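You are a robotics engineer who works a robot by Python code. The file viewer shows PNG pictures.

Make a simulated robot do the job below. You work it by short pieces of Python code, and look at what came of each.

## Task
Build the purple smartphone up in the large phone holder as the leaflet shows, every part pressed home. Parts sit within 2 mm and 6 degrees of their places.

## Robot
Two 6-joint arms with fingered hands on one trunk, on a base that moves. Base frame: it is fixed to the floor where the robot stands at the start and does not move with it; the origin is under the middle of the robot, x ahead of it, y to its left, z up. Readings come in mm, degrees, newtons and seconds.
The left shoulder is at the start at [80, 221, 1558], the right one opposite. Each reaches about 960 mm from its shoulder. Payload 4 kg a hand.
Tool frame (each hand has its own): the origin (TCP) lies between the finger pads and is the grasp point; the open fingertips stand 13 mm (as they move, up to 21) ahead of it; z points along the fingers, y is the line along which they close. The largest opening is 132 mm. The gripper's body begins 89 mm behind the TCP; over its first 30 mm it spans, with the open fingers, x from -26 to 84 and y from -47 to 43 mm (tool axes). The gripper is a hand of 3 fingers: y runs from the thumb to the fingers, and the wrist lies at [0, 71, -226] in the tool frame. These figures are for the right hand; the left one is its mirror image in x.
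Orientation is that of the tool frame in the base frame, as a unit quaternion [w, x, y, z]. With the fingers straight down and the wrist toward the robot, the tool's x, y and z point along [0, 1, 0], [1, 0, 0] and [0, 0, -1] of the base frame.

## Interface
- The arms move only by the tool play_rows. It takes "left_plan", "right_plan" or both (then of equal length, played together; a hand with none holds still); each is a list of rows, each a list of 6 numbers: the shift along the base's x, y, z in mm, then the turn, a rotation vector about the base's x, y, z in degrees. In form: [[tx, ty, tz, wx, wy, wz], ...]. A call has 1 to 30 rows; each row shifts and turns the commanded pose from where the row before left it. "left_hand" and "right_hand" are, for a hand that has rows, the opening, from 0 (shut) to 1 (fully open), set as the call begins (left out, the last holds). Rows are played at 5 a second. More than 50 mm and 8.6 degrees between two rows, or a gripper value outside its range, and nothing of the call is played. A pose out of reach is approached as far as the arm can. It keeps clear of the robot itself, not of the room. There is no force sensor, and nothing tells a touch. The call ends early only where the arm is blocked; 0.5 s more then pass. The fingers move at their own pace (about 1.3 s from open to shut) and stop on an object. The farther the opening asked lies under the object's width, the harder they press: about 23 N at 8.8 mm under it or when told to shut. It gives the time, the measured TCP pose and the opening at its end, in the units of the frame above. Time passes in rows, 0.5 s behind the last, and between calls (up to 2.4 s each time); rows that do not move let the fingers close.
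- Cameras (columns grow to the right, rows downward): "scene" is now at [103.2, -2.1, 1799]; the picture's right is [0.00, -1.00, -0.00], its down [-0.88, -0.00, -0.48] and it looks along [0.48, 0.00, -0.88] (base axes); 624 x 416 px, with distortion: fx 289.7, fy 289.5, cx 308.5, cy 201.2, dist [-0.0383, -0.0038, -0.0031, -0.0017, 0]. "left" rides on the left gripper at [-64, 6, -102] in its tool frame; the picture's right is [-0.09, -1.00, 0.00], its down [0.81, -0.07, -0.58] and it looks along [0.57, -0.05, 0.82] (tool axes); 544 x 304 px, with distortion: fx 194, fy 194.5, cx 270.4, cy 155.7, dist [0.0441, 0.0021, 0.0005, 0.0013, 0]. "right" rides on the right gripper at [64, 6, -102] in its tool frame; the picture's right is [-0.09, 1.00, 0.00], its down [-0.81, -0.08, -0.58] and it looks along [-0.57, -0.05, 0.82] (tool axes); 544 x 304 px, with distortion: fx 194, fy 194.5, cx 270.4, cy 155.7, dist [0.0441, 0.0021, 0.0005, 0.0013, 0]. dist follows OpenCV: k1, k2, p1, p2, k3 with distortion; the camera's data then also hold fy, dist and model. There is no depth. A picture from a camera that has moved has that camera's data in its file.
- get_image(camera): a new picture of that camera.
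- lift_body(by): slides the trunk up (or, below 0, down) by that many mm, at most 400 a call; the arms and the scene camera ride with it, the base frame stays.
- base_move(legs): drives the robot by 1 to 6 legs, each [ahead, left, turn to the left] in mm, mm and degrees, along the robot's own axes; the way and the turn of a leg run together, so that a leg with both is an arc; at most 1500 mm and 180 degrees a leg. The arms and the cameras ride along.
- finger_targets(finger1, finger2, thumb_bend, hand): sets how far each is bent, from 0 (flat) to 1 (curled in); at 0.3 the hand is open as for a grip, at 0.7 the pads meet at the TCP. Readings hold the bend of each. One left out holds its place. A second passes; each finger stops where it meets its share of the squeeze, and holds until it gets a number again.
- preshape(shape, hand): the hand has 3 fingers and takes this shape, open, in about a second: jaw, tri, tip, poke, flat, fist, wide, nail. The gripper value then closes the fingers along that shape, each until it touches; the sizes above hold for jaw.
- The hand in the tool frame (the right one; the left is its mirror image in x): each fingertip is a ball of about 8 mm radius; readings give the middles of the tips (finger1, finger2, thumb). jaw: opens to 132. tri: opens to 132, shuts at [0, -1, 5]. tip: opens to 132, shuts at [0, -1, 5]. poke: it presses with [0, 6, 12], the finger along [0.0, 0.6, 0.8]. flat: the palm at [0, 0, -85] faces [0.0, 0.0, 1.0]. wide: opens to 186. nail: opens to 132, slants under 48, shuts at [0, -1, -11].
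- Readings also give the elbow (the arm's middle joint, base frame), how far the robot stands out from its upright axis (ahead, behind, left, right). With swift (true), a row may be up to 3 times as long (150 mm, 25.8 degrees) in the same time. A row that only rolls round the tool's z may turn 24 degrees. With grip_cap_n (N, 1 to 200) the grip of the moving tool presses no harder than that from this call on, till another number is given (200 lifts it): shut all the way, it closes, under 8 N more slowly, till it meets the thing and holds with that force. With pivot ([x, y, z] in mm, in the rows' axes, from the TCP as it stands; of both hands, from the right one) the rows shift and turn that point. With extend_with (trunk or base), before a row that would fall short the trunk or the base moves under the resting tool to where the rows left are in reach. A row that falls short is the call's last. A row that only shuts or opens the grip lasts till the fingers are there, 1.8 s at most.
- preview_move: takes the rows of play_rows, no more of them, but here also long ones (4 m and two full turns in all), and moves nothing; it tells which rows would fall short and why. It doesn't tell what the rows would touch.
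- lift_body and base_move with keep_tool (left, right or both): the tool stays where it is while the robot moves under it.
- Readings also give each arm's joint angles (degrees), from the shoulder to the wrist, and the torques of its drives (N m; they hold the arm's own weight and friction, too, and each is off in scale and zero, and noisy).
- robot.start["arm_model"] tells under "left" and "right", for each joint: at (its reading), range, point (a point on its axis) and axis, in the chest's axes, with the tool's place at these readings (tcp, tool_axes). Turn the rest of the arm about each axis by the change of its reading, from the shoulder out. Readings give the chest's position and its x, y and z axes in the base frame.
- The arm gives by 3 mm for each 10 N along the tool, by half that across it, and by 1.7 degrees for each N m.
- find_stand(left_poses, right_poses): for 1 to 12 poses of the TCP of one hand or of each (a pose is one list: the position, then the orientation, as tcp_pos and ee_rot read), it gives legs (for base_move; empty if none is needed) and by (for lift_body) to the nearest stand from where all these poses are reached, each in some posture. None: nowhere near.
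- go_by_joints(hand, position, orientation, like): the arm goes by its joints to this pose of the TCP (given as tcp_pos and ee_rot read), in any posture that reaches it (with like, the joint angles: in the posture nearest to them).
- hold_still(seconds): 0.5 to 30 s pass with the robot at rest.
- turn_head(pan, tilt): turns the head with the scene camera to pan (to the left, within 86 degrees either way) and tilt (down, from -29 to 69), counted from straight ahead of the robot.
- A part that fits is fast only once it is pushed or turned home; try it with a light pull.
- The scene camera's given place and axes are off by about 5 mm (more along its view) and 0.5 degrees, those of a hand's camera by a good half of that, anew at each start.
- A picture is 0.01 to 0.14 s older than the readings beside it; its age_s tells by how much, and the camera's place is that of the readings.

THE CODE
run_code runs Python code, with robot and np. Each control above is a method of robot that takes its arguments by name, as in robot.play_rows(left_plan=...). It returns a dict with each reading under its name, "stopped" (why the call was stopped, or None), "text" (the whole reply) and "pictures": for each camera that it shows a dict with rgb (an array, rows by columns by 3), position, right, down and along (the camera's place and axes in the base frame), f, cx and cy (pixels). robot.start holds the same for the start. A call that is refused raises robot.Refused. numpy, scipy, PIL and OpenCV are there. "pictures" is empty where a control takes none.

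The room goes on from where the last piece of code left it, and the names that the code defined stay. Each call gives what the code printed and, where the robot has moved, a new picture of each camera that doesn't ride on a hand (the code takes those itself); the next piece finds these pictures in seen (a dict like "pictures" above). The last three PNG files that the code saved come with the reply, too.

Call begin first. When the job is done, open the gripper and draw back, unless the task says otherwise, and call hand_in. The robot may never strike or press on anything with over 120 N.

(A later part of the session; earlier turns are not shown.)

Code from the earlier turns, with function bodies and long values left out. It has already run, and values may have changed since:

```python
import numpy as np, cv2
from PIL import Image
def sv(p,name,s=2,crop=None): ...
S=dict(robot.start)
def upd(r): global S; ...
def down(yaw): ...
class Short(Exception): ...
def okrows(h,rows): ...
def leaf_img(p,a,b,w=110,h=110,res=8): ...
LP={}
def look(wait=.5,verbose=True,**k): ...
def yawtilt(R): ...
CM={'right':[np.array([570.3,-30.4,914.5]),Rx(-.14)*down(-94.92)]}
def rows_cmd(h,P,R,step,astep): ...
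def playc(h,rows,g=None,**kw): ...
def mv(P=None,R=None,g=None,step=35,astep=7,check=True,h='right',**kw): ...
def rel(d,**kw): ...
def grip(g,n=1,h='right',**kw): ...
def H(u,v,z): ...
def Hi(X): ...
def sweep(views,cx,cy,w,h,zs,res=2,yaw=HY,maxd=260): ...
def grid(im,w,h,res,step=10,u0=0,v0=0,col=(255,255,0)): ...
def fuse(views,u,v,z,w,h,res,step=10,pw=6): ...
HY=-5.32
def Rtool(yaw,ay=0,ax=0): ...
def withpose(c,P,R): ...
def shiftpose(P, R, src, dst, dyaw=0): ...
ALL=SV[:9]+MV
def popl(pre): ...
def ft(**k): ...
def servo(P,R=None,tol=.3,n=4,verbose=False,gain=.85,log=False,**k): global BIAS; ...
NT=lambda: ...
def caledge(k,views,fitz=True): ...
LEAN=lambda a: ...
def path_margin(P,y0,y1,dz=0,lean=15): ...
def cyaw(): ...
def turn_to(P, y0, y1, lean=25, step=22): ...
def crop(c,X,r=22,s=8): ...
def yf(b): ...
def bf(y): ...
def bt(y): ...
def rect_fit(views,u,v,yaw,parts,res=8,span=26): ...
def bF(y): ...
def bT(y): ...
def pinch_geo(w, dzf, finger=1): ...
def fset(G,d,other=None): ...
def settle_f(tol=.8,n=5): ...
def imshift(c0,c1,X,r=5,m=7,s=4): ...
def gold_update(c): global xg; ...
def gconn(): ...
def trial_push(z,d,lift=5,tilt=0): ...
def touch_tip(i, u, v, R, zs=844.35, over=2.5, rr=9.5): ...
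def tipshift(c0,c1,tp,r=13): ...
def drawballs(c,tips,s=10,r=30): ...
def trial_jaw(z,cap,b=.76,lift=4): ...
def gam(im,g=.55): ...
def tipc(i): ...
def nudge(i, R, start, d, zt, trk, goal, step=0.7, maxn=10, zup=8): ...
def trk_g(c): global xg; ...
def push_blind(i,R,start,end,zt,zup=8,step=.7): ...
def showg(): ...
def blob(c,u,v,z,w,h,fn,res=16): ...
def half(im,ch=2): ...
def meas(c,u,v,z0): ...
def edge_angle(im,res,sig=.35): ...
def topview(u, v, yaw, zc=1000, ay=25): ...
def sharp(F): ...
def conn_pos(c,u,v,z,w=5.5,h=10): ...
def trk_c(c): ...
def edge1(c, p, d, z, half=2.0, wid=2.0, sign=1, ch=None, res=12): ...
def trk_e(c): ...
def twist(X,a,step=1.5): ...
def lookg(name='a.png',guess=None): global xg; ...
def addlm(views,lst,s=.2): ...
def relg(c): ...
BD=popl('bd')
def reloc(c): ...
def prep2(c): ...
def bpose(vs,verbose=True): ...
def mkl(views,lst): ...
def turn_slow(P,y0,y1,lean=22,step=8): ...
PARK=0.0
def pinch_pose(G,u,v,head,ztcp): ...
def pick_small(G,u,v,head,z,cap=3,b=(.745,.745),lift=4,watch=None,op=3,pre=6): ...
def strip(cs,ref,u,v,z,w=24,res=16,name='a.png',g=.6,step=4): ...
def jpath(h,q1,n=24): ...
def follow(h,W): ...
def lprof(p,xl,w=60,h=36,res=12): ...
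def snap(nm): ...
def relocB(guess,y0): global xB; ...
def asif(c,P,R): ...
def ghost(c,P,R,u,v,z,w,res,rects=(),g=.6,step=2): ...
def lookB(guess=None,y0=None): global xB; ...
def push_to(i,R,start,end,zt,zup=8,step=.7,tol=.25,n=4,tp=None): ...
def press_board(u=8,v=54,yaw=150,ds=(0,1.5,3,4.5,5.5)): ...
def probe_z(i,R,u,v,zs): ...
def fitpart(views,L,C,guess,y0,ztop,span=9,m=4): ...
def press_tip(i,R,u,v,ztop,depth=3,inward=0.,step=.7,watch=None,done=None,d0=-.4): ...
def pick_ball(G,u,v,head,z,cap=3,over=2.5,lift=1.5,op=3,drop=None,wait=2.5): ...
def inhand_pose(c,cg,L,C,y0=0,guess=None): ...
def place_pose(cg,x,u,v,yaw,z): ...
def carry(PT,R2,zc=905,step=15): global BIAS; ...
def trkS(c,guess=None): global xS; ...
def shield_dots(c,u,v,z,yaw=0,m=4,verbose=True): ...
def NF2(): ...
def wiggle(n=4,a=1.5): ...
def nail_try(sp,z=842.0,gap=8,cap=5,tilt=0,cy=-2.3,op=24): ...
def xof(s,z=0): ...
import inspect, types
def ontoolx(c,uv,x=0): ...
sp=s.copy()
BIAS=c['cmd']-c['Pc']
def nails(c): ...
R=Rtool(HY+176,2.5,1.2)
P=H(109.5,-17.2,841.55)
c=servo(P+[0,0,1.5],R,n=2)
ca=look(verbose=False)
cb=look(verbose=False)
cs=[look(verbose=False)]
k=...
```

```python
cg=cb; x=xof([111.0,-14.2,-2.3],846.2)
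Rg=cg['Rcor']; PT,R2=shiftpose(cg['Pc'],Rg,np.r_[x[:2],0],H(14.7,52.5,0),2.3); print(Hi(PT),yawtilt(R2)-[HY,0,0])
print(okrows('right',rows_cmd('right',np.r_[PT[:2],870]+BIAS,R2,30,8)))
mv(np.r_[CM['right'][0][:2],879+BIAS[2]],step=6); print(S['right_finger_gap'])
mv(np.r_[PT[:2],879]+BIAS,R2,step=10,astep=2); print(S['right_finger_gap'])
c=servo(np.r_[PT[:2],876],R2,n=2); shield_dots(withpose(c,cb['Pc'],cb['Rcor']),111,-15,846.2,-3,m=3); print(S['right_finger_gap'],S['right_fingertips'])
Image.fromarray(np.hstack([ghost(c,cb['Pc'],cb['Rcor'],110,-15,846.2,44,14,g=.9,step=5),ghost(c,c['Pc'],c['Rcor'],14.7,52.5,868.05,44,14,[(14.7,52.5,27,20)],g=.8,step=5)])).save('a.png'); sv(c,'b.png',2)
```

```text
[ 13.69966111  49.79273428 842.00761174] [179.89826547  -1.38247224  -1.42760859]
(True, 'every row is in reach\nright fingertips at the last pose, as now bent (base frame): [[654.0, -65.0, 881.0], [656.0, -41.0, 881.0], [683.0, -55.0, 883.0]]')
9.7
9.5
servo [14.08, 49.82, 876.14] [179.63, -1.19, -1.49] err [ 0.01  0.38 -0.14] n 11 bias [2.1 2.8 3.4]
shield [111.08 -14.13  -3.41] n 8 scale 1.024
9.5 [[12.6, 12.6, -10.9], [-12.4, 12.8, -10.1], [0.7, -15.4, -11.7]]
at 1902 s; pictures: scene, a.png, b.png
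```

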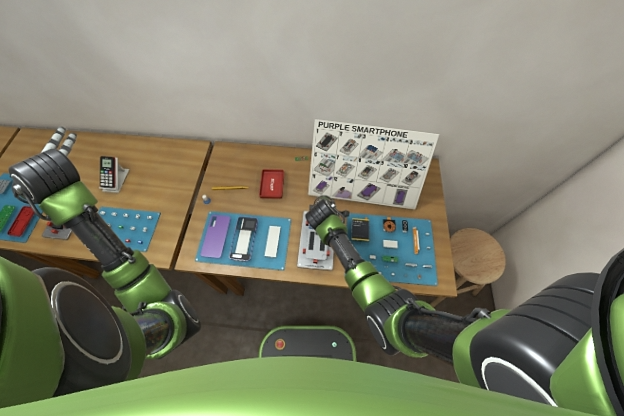

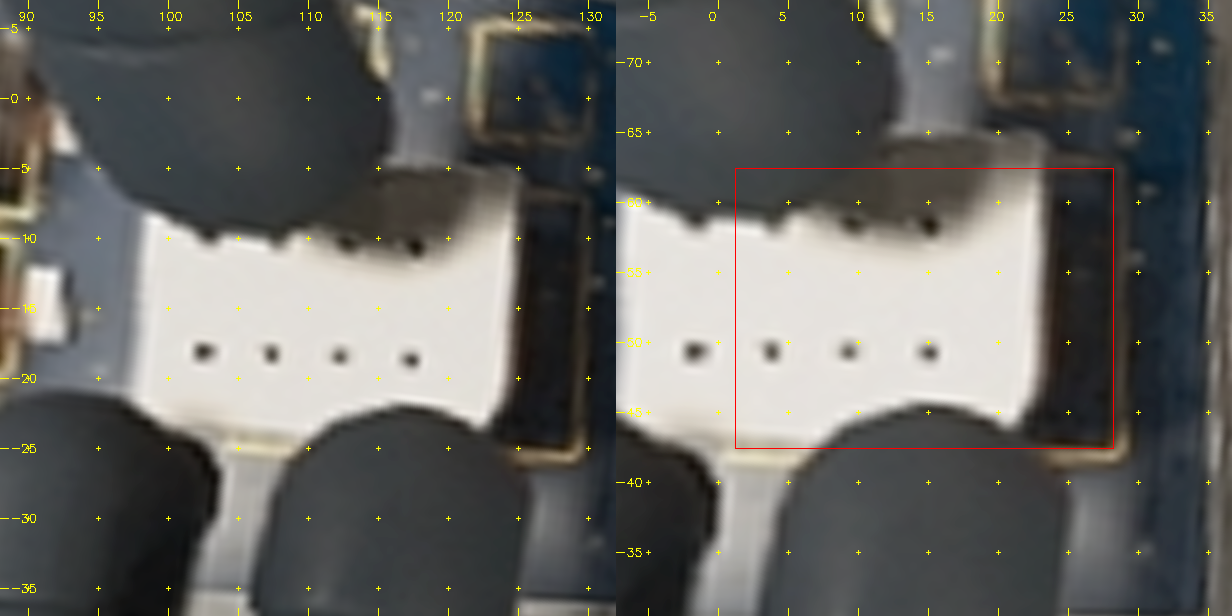

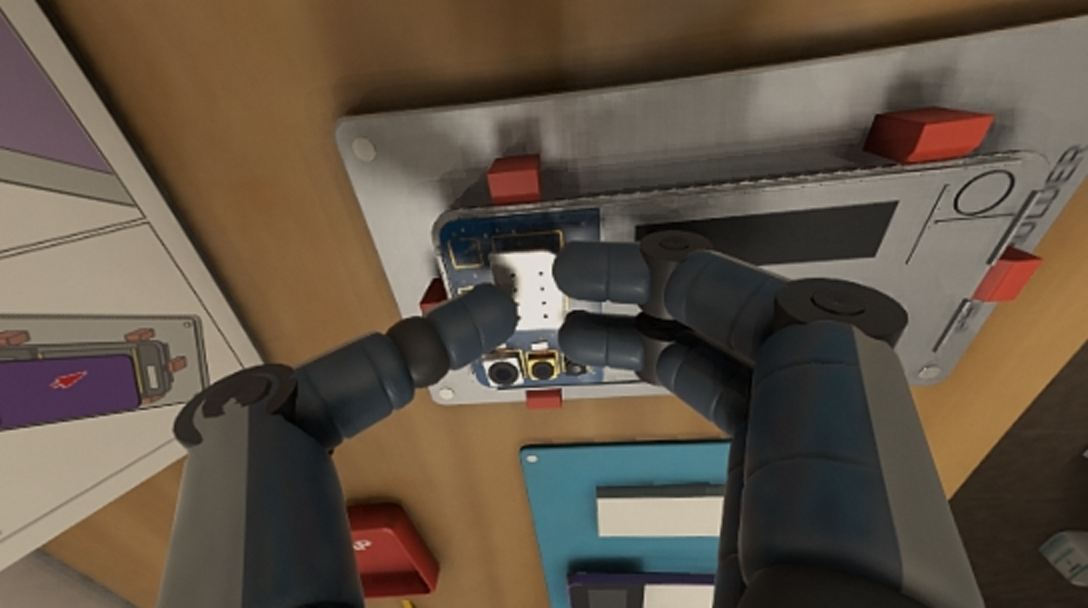

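```python
P1=np.r_[PT[:2],869.5]; mv(P1+BIAS,R2,step=2,check=False); c=servo(P1,R2,n=1)
P1=np.r_[PT[:2],867.3]; mv(P1+BIAS,R2,step=1,check=False); c=look(verbose=False); print(Hi(c['Pc']),nails(c)); zt=c['Pc'][2]+4.2
s=shield_dots(c,14.7,52.5,zt,0,m=3)
Image.fromarray(np.hstack([ghost(c,c['Pc'],c['Rcor'],14.7,52.5,zt,40,16,[(14.7,52.5,27,20)],g=.9,step=5),ghost(c,c['Pc'],c['Rcor'],14.7,52.5,868.3,40,16,[(14.7,52.5,27,20)],g=.8,step=5)])).save('a.png')
```

```text
servo [13.68, 49.84, 869.84] [180.17, -1.22, -1.58] err [-0.05 -0.02 -0.34] n 10 bias [1.9 2.5 3.1]
[ 13.92825172  50.01630535 866.4641902 ] [[26.22, 40.31, 868.09], [2.23, 39.63, 868.25], [13.55, 63.95, 868.88]]
shield [14.92 52.9  -0.11] n 8 scale 1.043
at 1907 s; pictures: scene, a.png
```

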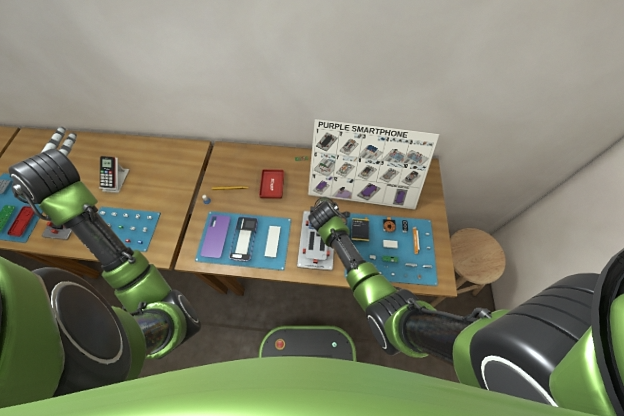

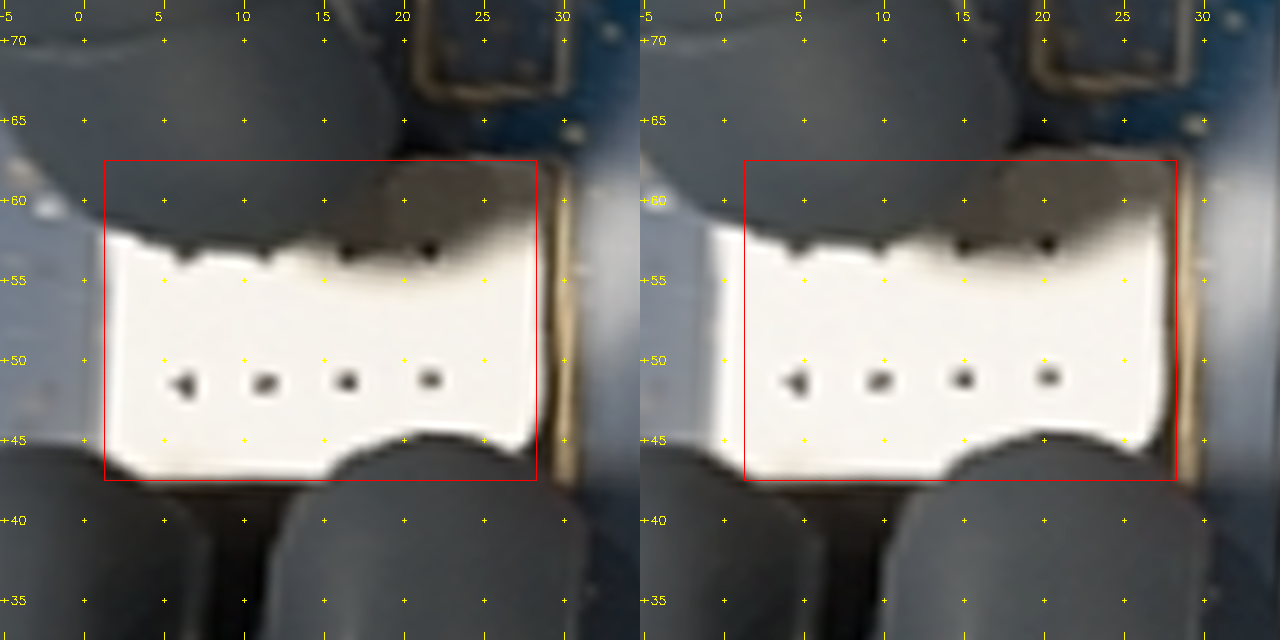

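```python
rel([0,0,.4],check=False); grip(15/132,3,grip_cap_n=5); upd(robot.hold_still(seconds=1.5)); c1=look(verbose=False); print(S['right_finger_gap'],Hi(c1['Pc']))
shield_dots(c1,14.7,52.5,869.9,0,m=3)
rel([0,0,9],step=3,check=False); c=look(verbose=False); s=shield_dots(c,14.7,52.5,869.9,0,m=3)
Image.fromarray(np.hstack([ghost(k,k['Pc'],k['Rcor'],14.7,52.5,869.9,40,16,[(14.7,52.5,27,20)],g=.9,step=5) for k in (c1,c)])).save('a.png')
```

```text
14.0 [ 14.22722832  49.05134665 867.22314933]
shield [15.41 51.46  1.78] n 8 scale 0.998
shield [15.35 51.51  2.07] n 8 scale 0.995
at 1911 s; pictures: scene, a.png
```

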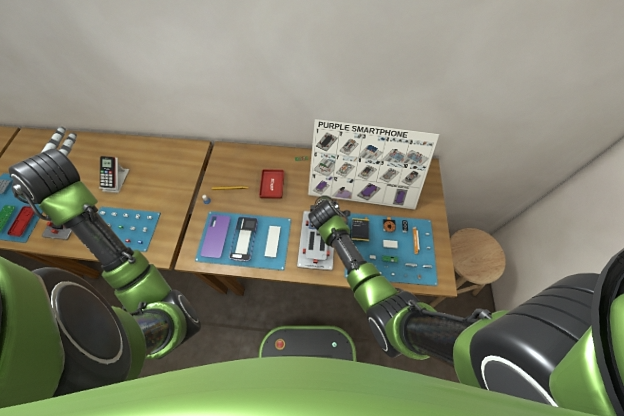

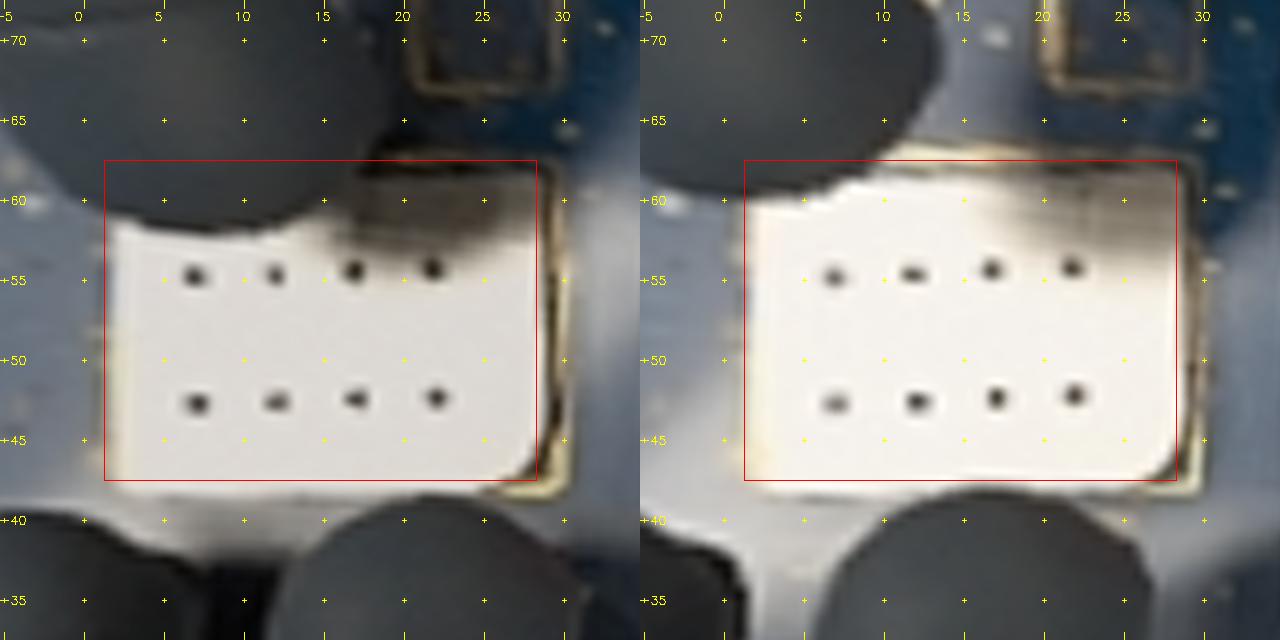

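```python
settle_f(); print(S['right_fingertips'])
R=Rtool(HY+179,0.5,0.5); tp=NF2(); tp[2]=0; tp[1]-=.2
c=push_to(0,R,(14.0,39.5),(13.9,42.4),866.9,zup=7,tp=tp,step=.6,tol=.3,n=3)
c=look(verbose=False); s=shield_dots(c,14.7,52.5,869.9,0,m=3)
Image.fromarray(np.hstack([ghost(k,k['Pc'],k['Rcor'],14.7,52.5,869.9,40,16,[(14.7,52.5,27,20)],g=.9,step=5) for k in (c,)])).save('a.png')
```

```text
[[11.7, 16.1, -11.5], [-12.5, 16.3, -11.1], [-0.1, -16.1, -11.8]]
servo [14.07, 50.96, 868.2] [179.13, -0.55, -0.53] err [-0.48 -0.08  0.3 ] n 12 bias [1.7 3.2 3.9]
  tip [ 13.84  41.24 866.9 ]
  tip [ 12.81  42.05 867.33]
  tip [ 14.03  42.07 866.54]
shield [15.46 51.46  1.34] n 8 scale 0.99
at 1922 s; pictures: scene, a.png
```

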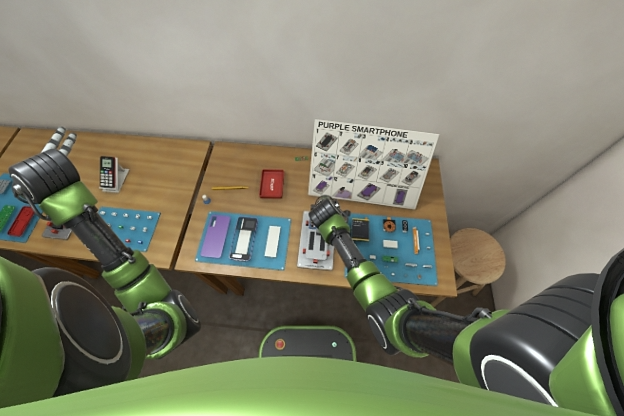

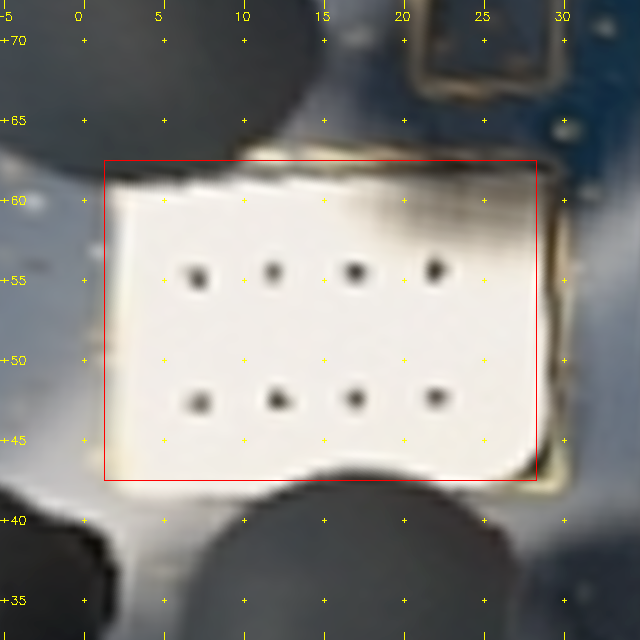

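```python
c=push_to(0,R,(14.0,40.5),(13.9,43.4),866.8,zup=7,tp=tp,step=.6,tol=.3,n=3)
c=look(verbose=False); s=shield_dots(c,14.7,52.5,869.9,0,m=3)
Image.fromarray(np.hstack([ghost(k,k['Pc'],k['Rcor'],14.7,52.5,869.9,40,16,[(14.7,52.5,27,20)],g=.9,step=5) for k in (c,)])).save('a.png')
```

```text
servo [13.85, 51.89, 868.74] [179.58, -0.11, -0.33] err [-0.42 -0.3  -0.35] n 12 bias [1.7 2.1 3.5]
  tip [ 14.29  41.85 866.87]
  tip [ 14.36  42.94 866.21]
  tip [ 14.36  42.8  866.14]
shield [15.37 51.41  1.66] n 8 scale 0.996
at 1930 s; pictures: scene, a.png
```

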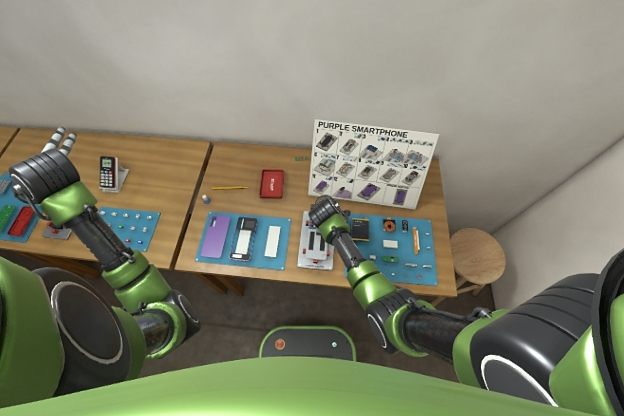

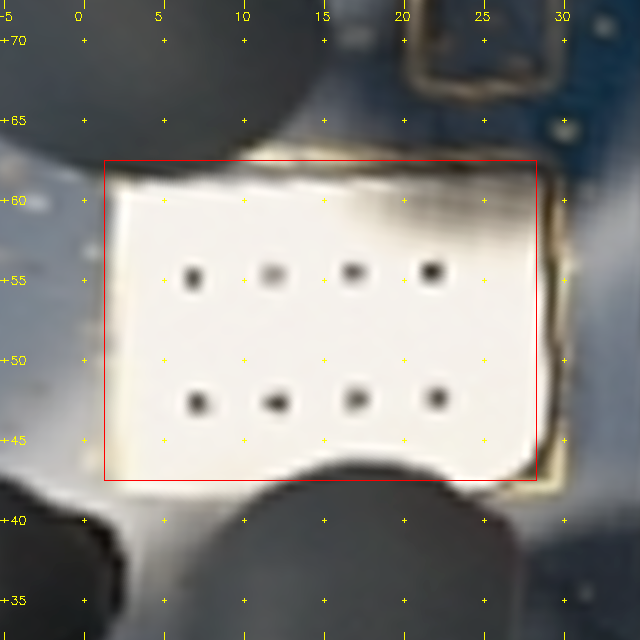

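```python
rel([0,0,25],step=8); upd(robot.preshape(shape='jaw',hand='right')); grip(60/132,2,grip_cap_n=200)
vs=[]
for (u,v,z,y) in [(-5,52,905,178),(5,45,903,140),(-20,50,900,160)]:
    mv(H(u,v,z)+BIAS,HY+y); c=look(verbose=False); vs.append(c); print(c['nfid']); bpose([c]); shield_dots(c,14.7,52.5,869.9,0,m=3)
Image.fromarray(np.hstack([ghost(k,k['Pc'],k['Rcor'],14.7,52.5,869.9,36,14,[(14.7,52.5,27,20)],g=.9,step=5) for k in vs])).save('a.png')
```

```text
19
objfit n 1 centre [  0.14  54.69 868.05] rot(u,v,z) [ 0.   -0.   -0.02] rms 0.0
shield [15.32 51.42  1.93] n 8 scale 1.003
16
objfit n 2 centre [  0.21  54.88 867.41] rot(u,v,z) [-0.   -0.    0.16] rms 0.01
shield [15.37 51.3   1.41] n 8 scale 1.001
18
objfit n 2 centre [  0.26  54.69 867.87] rot(u,v,z) [-0.   -0.    0.15] rms 0.0
shield [15.32 51.39  1.46] n 8 scale 1.005
at 1940 s; pictures: scene, a.png
```

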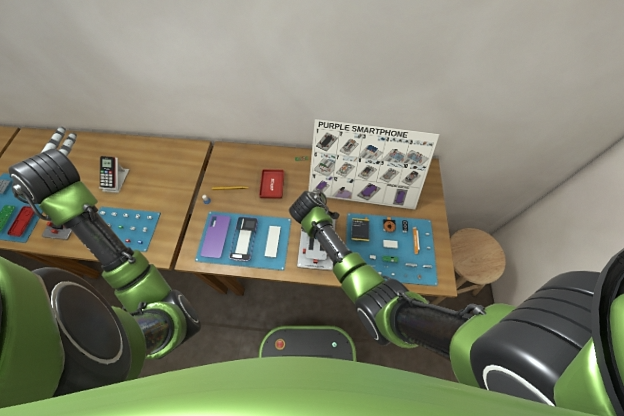

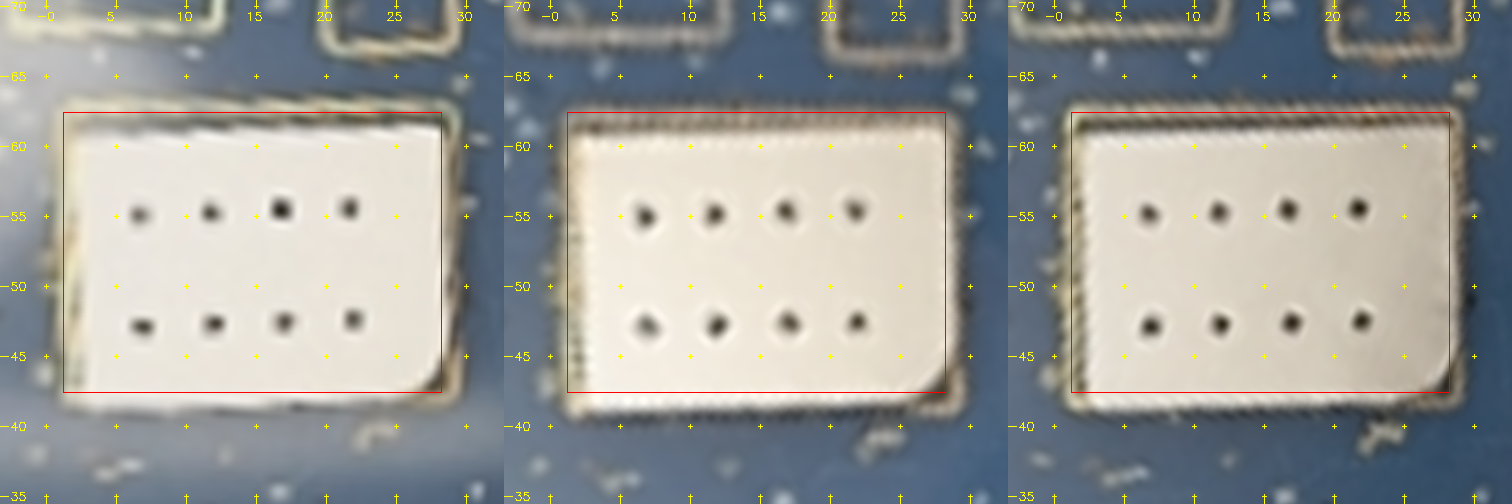

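```python
mv(H(5,50,910)+BIAS,HY+150); playc('right',[[0.]*6],grip_cap_n=200)
ft(finger1=.67,finger2=0,thumb_bend=.3); settle_f()
RB=down(HY+150)
def wS(c):
    s=shield_dots(c,15,52,869.9,1,m=2,verbose=False)
    return None if s is None else s.round(2)
out=press_tip(0,RB,13.5,51.5,869.9,depth=2.0,step=.6,watch=wS)
c=look(verbose=False); shield_dots(c,14.7,52.5,869.9,0,m=3); bpose([c])
strip([out[0],out[2],out[-1],c],None,14.7,52.5,869.9,36,10,g=.9,step=5)
```

```text
bend [0.67, 0.2, 0.25] tips [[11.7, 13.8, 5.2], [-12.3, 85.2, -2.7], [0.3, -75.7, 3.8]] gap 74.0
servo [10.23, 69.15, 885.99] [149.94, -0.19, 0.19] err [ 0.32  0.19 -0.09] n 15 bias [2.8 3.  3.8]
  before [15.34 51.24  2.42]
 d -0.4 [-0.73  0.61  1.41] 15 F 0.8 [11.7, 13.8, 5.2] [15.36 51.33  1.98]
 d 0.2 [-0.26  0.2   0.51] 15 F 1.2 [11.7, 13.8, 5.2] [15.38 51.27  1.73]
 d 0.8 [-0.44  0.44 -0.05] 15 F 1.7 [11.7, 13.8, 5.2] [15.37 51.29  2.25]
 d 1.4 [-0.41  0.43 -0.81] 15 F 0.9 [11.7, 13.8, 5.2] [15.04 51.77  2.71]
 d 2.0 [-0.55  0.23 -0.17] 14 F 2.6 [12.0, 12.6, 5.9] [14.72 52.21  3.  ]
shield [14.82 52.21  3.52] n 6 scale 0.988
objfit n 2 centre [  0.24  54.74 867.69] rot(u,v,z) [-0.   -0.    0.05] rms 0.01
at 1953 s; pictures: scene, a.png
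```

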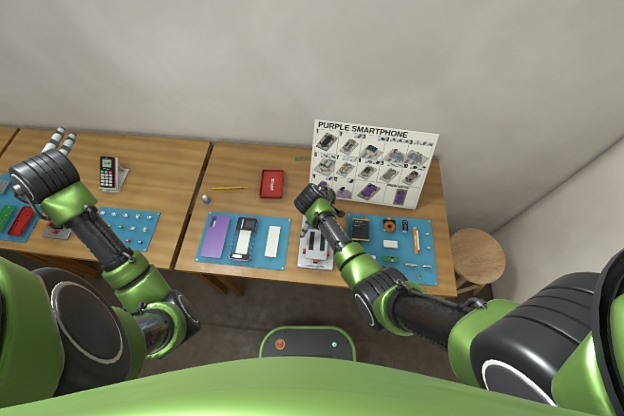

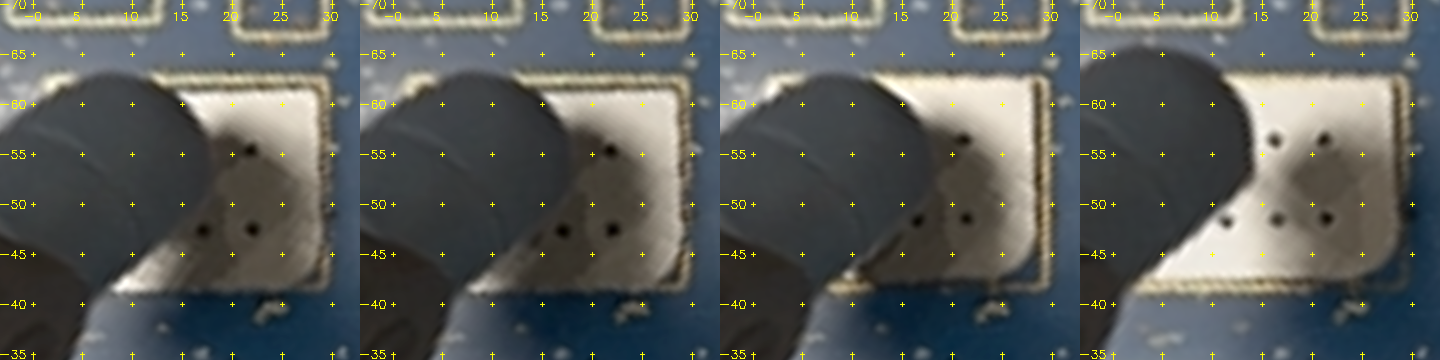

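```python
mv(H(-15,55,905)+BIAS,RB); c=look(verbose=False); shield_dots(c,14.7,52.5,869.9,0,m=3); bpose([c])
Image.fromarray(ghost(c,c['Pc'],c['Rcor'],10,58,869.9,56,14,[(14.7,52.5,27,20)],g=.9,step=5)).save('a.png')
Image.fromarray(leaf_img(*LP['5'],90,70,12)).save('b.png')
```

```text
shield [14.71 52.45  1.56] n 8 scale 1.0
objfit n 2 centre [  0.21  54.77 867.67] rot(u,v,z) [-0.   -0.    0.09] rms 0.01
at 1955 s; pictures: scene, a.png, b.png
```

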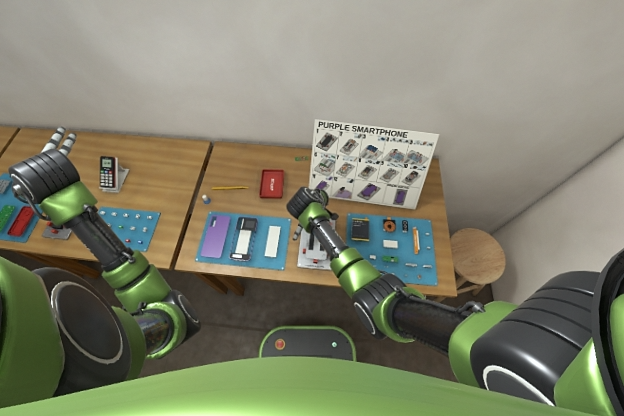

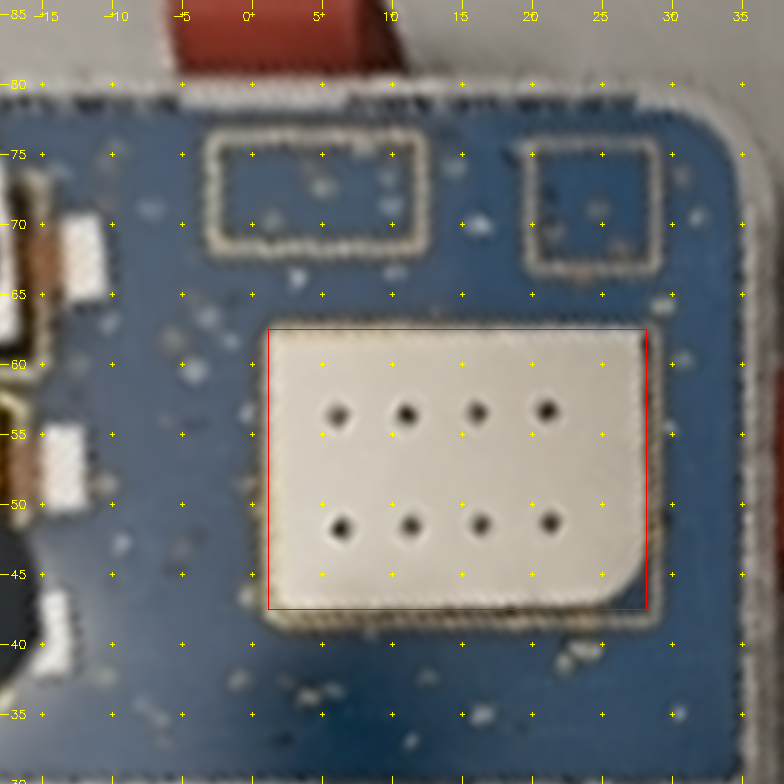

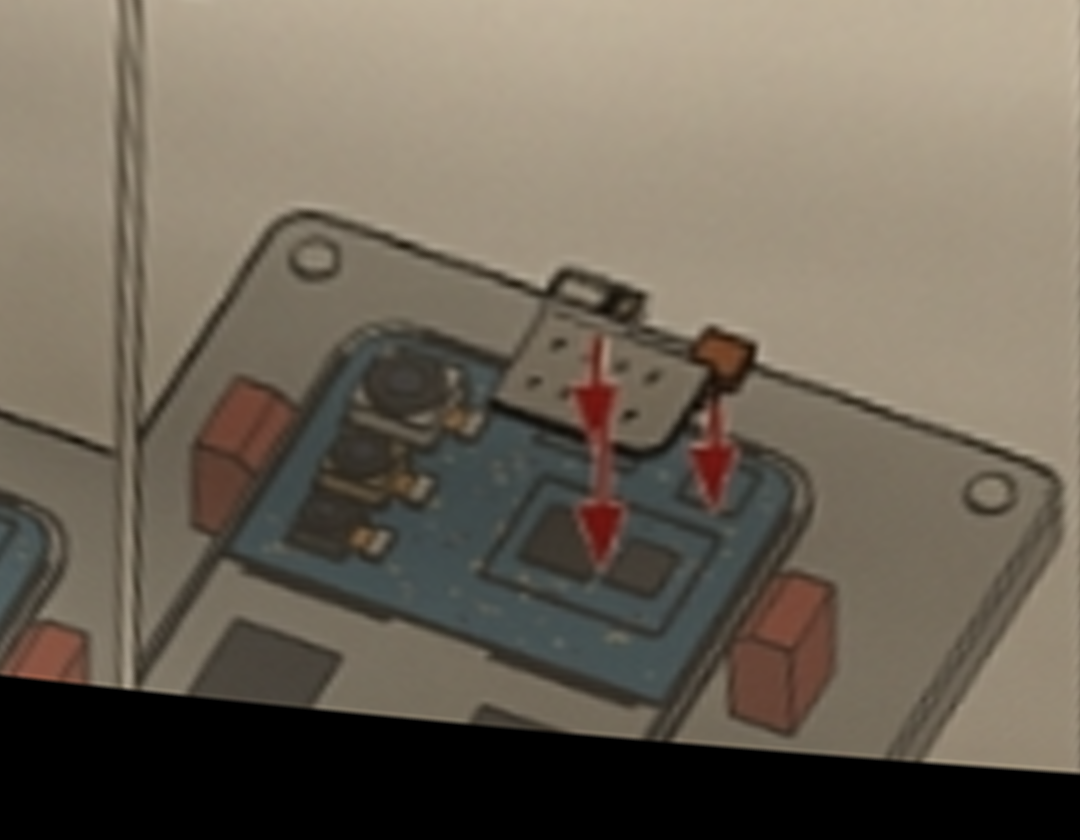

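```python
addlm([c],[('shL',8.7,52.4,869.9,10,13),('shR',18.7,52.5,869.9,10,13)])
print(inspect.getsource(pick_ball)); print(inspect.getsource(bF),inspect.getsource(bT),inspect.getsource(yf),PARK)
import linecache
f0=pick_small.__code__.co_filename; f1=pick_ball.__code__.co_filename; print(f0,f1)
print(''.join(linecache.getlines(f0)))
```

```text
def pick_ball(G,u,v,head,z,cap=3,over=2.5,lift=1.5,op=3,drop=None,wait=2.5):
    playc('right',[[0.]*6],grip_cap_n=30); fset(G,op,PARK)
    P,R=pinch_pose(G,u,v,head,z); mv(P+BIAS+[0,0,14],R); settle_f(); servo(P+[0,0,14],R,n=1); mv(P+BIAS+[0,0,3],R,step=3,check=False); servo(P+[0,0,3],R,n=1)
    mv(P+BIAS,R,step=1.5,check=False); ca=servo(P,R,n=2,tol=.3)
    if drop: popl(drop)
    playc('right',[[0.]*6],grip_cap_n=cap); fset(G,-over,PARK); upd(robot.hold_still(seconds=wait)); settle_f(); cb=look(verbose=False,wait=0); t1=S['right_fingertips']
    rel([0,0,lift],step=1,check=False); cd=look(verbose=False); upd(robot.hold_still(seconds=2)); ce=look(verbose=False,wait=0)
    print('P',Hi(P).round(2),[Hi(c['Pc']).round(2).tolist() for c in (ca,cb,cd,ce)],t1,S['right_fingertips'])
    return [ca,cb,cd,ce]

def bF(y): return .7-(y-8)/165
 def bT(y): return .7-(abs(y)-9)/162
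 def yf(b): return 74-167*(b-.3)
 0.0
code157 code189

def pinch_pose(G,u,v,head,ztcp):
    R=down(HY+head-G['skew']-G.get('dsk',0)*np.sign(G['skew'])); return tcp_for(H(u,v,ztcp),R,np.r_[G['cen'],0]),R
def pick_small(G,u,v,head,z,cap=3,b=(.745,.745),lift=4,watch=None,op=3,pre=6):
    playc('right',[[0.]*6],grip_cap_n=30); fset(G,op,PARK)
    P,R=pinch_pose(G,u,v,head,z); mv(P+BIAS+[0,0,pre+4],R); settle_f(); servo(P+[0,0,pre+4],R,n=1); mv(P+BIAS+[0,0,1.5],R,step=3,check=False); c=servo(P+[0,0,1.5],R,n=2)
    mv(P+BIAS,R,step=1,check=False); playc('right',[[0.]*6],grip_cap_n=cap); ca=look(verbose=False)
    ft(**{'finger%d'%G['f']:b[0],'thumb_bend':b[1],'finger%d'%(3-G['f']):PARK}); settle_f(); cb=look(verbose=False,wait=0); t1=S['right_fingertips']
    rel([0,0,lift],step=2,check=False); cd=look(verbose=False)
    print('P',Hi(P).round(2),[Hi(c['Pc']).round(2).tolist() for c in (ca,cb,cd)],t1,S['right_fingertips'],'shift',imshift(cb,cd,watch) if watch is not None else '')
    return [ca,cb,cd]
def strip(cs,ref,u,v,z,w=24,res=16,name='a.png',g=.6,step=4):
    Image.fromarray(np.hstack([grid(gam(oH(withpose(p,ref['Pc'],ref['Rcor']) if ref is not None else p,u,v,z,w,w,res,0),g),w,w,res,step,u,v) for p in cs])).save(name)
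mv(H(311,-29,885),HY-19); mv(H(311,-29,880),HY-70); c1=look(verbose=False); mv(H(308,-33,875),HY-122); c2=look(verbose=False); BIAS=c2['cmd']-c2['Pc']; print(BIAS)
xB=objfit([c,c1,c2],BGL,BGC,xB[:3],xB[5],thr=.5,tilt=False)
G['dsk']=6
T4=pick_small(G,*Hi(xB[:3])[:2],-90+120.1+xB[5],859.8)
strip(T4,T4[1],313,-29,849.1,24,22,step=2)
at 1955 s; pictures: none, as the robot has not moved
```

```python
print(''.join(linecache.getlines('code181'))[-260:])
mv(H(0,40,912)); G=pinch_geo(8,1.5,finger=2); fset(G,5,PARK)
mv(H(358,-100,900),HY+120,step=35); settle_f(); V4=[]
for u,v,z,y in [(358,-100,882,150),(355,-104,880,110),(358,-108,880,125)]:
    try:
        mv(H(u,v,z),HY+y); V4.append(look(verbose=False)); print(V4[-1]['nfid'],(V4[-1]['cmd']-V4[-1]['Pc']).round(2))
    except Short as e: print(e)
BIAS=V4[-1]['cmd']-V4[-1]['Pc']; VB=V4+ALL
print('top',sweep(VB,*H(360,-104.7,0)[:2],9,9,np.arange(853,859,.2),res=4))
Image.fromarray(np.hstack([grid(gam(fuse(V4,360,-106,z,24,24,26,0),.7),24,24,26,2,360,-106) for z in (853.3,855.3)])).save('a.png'); sv(V4[-1],'b.png',2)
```

```text
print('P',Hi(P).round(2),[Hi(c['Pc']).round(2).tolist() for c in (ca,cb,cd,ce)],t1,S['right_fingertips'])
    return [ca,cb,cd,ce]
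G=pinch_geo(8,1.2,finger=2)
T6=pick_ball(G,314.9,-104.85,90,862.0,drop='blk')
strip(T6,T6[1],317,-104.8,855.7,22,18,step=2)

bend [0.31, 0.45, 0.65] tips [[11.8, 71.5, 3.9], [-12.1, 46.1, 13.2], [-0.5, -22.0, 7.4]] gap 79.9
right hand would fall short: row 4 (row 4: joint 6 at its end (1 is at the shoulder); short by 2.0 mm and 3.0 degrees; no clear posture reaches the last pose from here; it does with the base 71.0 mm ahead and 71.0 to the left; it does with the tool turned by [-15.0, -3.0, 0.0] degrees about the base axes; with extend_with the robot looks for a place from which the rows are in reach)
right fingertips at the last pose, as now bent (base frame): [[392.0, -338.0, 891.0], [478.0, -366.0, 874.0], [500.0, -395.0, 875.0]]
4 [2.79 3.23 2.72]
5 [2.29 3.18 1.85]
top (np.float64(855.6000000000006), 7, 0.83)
at 1963 s; pictures: scene, a.png, b.png
```

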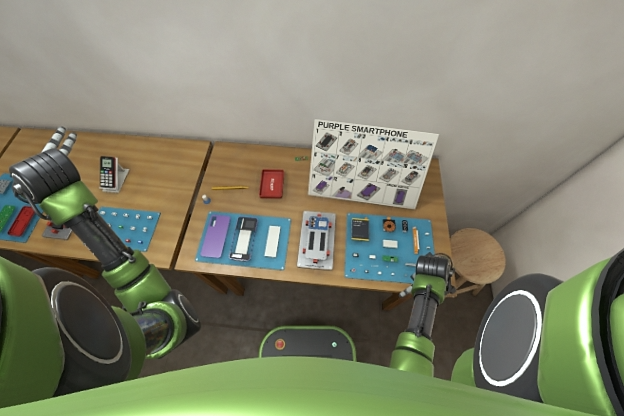

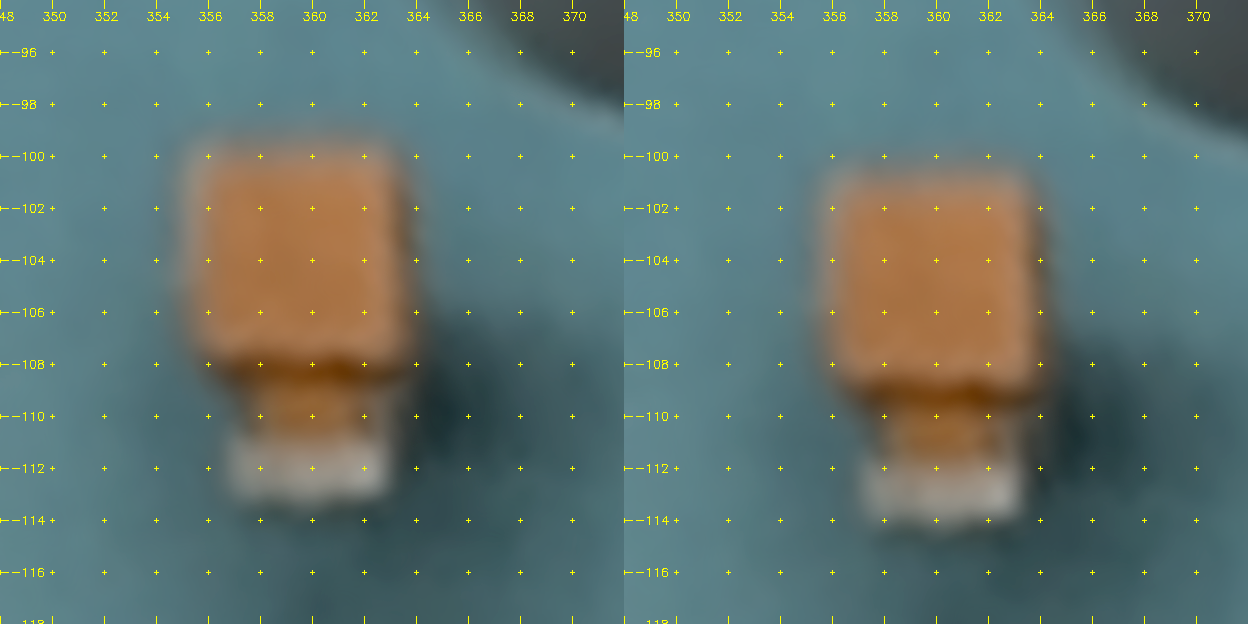

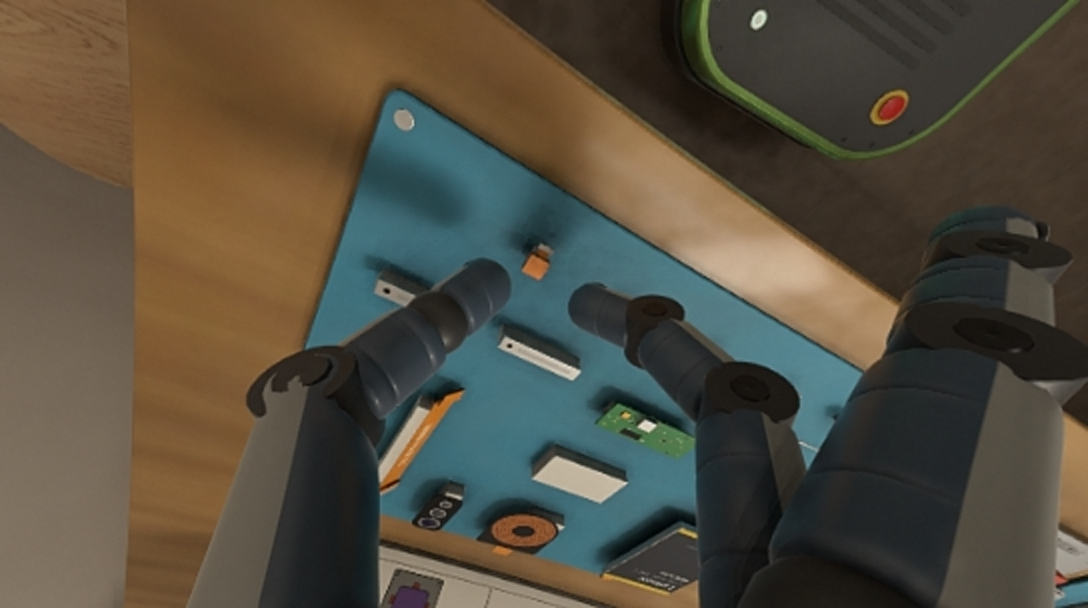

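```python
mv(H(358,-104,884),HY+135); V4.append(look(verbose=False)); print(V4[-1]['nfid'])
FC=H(360,-104.7,855.4); FL=mkl(V4,[('b',360,-104.7,855.4,11,10),('c',359.9,-111.8,853.5,8,6)])
G=pinch_geo(8,1.0,finger=2); print(G)
T6=pick_ball(G,360.0,-105.0,90,861.6,cap=2.5,drop='frontcam')
strip(T6,T6[1],360,-106,855.4,22,16,step=2)
```

```text
4
{'skew': np.float64(-29.05111867204525), 'yF': np.float64(10.301547740072962), 'yT': np.float64(-11.301547740072962), 'cen': array([-6.20339181, -0.13384228]), 'f': 2}
bend [0.0, 0.66, 0.66] tips [[12.0, 103.4, -13.4], [-12.0, 14.6, 4.9], [-0.3, -15.7, 4.0]] gap 105.5
servo [362.38, -110.54, 875.5] [119.22, 0.05, -0.23] err [ 0.   -0.51  0.1 ] n 5 bias [2.2 2.7 2.6]
servo [363.17, -110.94, 865.08] [119.41, -0.1, -0.32] err [ 0.47  0.23 -0.48] n 5 bias [2.6 2.7 2.3]
servo [363.01, -110.59, 860.74] [119.25, 0.05, -0.07] err [0.11 0.1  0.86] n 4 bias [2.4 2.6 2.8]
bend [0.0, 0.68, 0.68] tips [[12.0, 104.2, -14.4], [-12.0, 12.9, 4.9], [-0.1, -13.4, 4.3]] gap 103.6
P [ 362.9  -110.49  861.6 ] [[363.01, -110.59, 860.74], [362.79, -110.5, 860.78], [362.3, -110.6, 862.58], [362.36, -110.56, 862.59]] [[12.0, 104.2, -14.4], [-11.6, 11.0, 6.0], [-0.1, -8.5, 3.9]] [[12.0, 104.2, -14.4], [-11.6, 11.0, 6.0], [-0.1, -8.5, 3.9]]
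at 1983 s; pictures: scene, a.png
```

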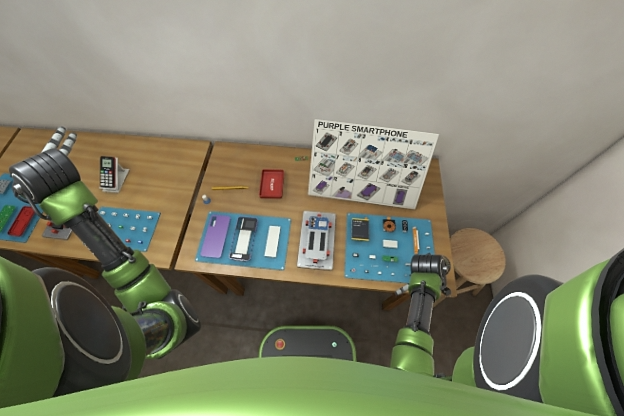

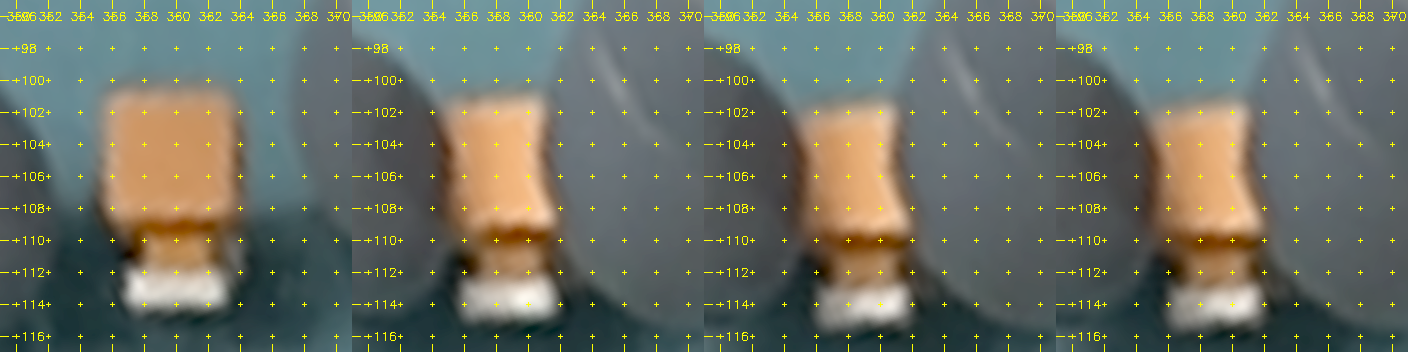

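```python
cs=[T6[1],T6[3]]
for k in range(2): wiggle(3); cs.append(look(verbose=False)); print(S['right_fingertips'],Hi(cs[-1]['Pc']).round(2))
rel([0,0,3],step=1.5,check=False); cs.append(look(verbose=False))
strip(cs,T6[1],359,-107,855.4,20,15,step=2)
```

```text
[[12.0, 104.2, -14.4], [-11.6, 11.0, 6.0], [-0.1, -8.5, 3.9]] [ 362.68 -110.3   863.  ]
[[12.0, 104.2, -14.4], [-11.6, 11.0, 6.0], [-0.1, -8.5, 3.9]] [ 362.41 -110.45  862.65]
at 1991 s; pictures: scene, a.png
```

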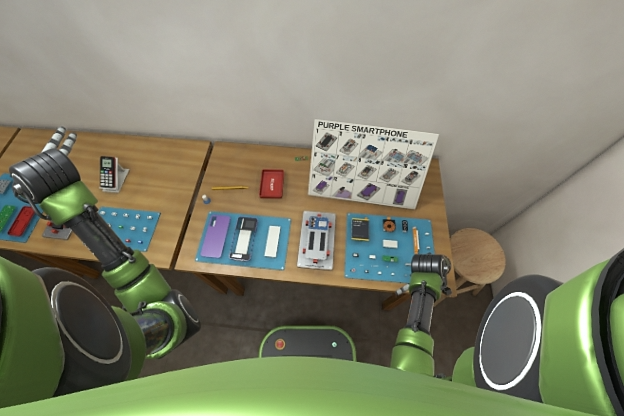

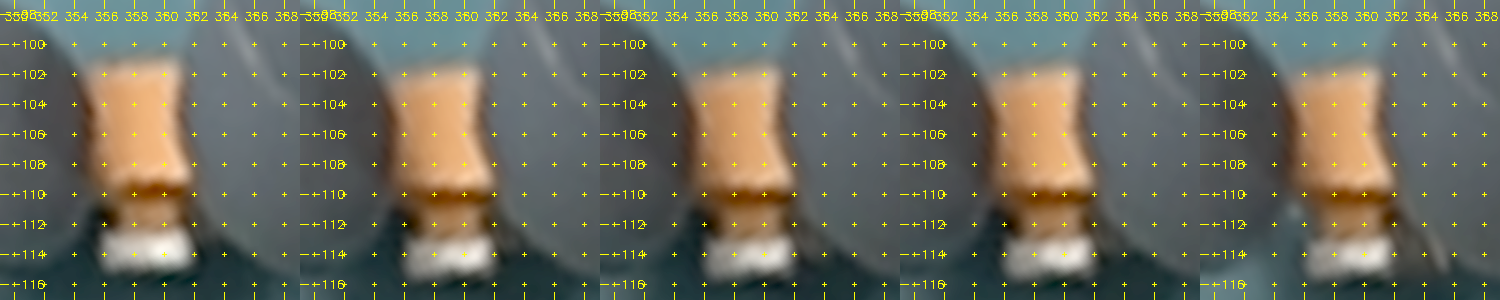

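```python
cg=T6[1]; x=xof([358.2,-105.1,2.5]); keep=popl('bdFront'); BDk=dict(BD); 
PT,R2=place_pose(cg,x,24.25,72.1,0,883.0); print(Hi(PT),yawtilt(R2)-[HY,0,0])
c=carry(PT,R2,zc=900,step=15); print(S['right_fingertips'])
mv(PT+BIAS+[0,0,6],R2,step=4); c0=servo(PT+[0,0,6],R2,n=2)
mv(PT+BIAS+[0,0,1.5],R2,step=2,check=False); c1=servo(PT+[0,0,1.5],R2,n=2); mv(PT+BIAS,R2,step=1,check=False); c2=look(verbose=False); print(Hi(c2['Pc']).round(2),S['right_fingertips'])
strip([cs[-1],c0,c2],cg,359,-107,855.4,20,18,step=2)
Image.fromarray(ghost(c2,c2['Pc'],c2['Rcor'],24,70,c2['Pc'][2]-6.1,30,20,[(24.25,71.9,8,8)],g=.7)).save('b.png')
```

```text
[ 28.60291981  66.50699704 883.        ] [116.6399537   0.          0.       ]
[[12.0, 104.2, -14.4], [-11.6, 11.0, 6.0], [-0.1, -8.5, 3.9]]
servo [28.35, 66.57, 888.65] [116.93, 0.1, 0.3] err [-0.09 -0.25  0.35] n 12 bias [2.4 1.3 3.7]
servo [28.78, 66.6, 884.25] [116.77, -0.01, -0.02] err [-0.07  0.18  0.25] n 13 bias [2.7 1.5 3.9]
[ 28.6   67.46 883.3 ] [[12.0, 104.2, -14.4], [-11.6, 11.0, 6.0], [-0.1, -8.5, 3.9]]
at 2008 s; pictures: scene, a.png, b.png
```

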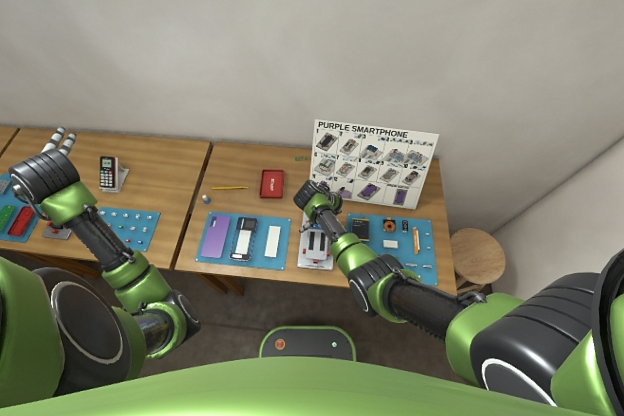

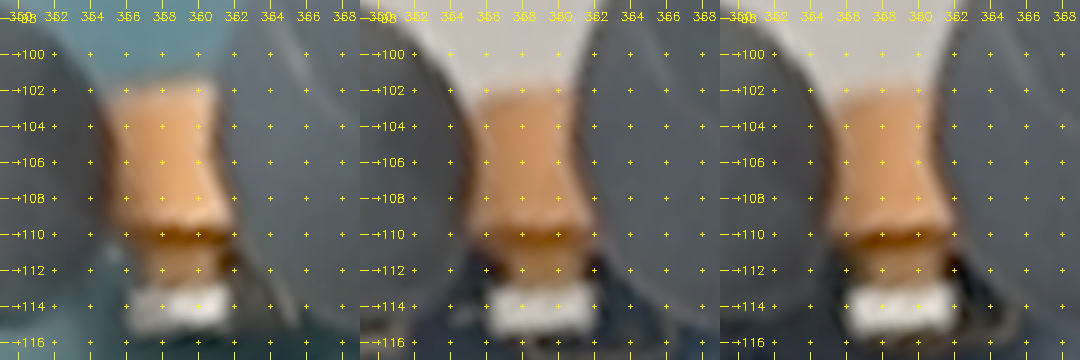

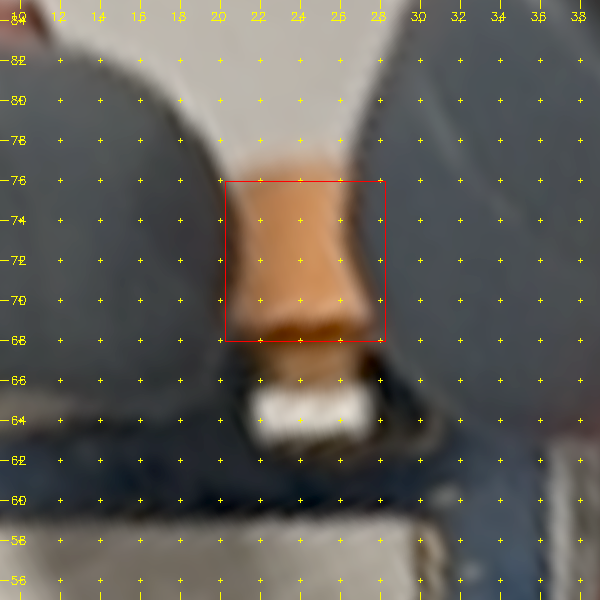

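```python
c2=servo(PT,R2,n=2,tol=.35)
fset(G,1.5); settle_f(); c3=look(verbose=False); fset(G,5); settle_f(); c4=look(verbose=False); rel([0,0,10],step=3); c5=look(verbose=False)
Image.fromarray(np.hstack([ghost(c,c['Pc'],c['Rcor'],24,70,871.1,28,16,[(24.25,71.9,8,8)],g=.7) for c in (c3,c4,c5)])).save('a.png')
```

```text
servo [28.17, 66.6, 882.77] [116.83, 0.24, 0.12] err [-0.13 -0.42  0.23] n 13 bias [1.9 1.1 3.6]
bend [0.0, 0.67, 0.68] tips [[12.0, 104.2, -14.4], [-12.2, 13.0, 6.0], [0.2, -12.5, 3.8]] gap 104.1
bend [0.0, 0.65, 0.65] tips [[12.0, 104.2, -14.4], [-12.5, 15.7, 5.4], [0.4, -16.7, 3.4]] gap 108.4
at 2017 s; pictures: scene, a.png
```

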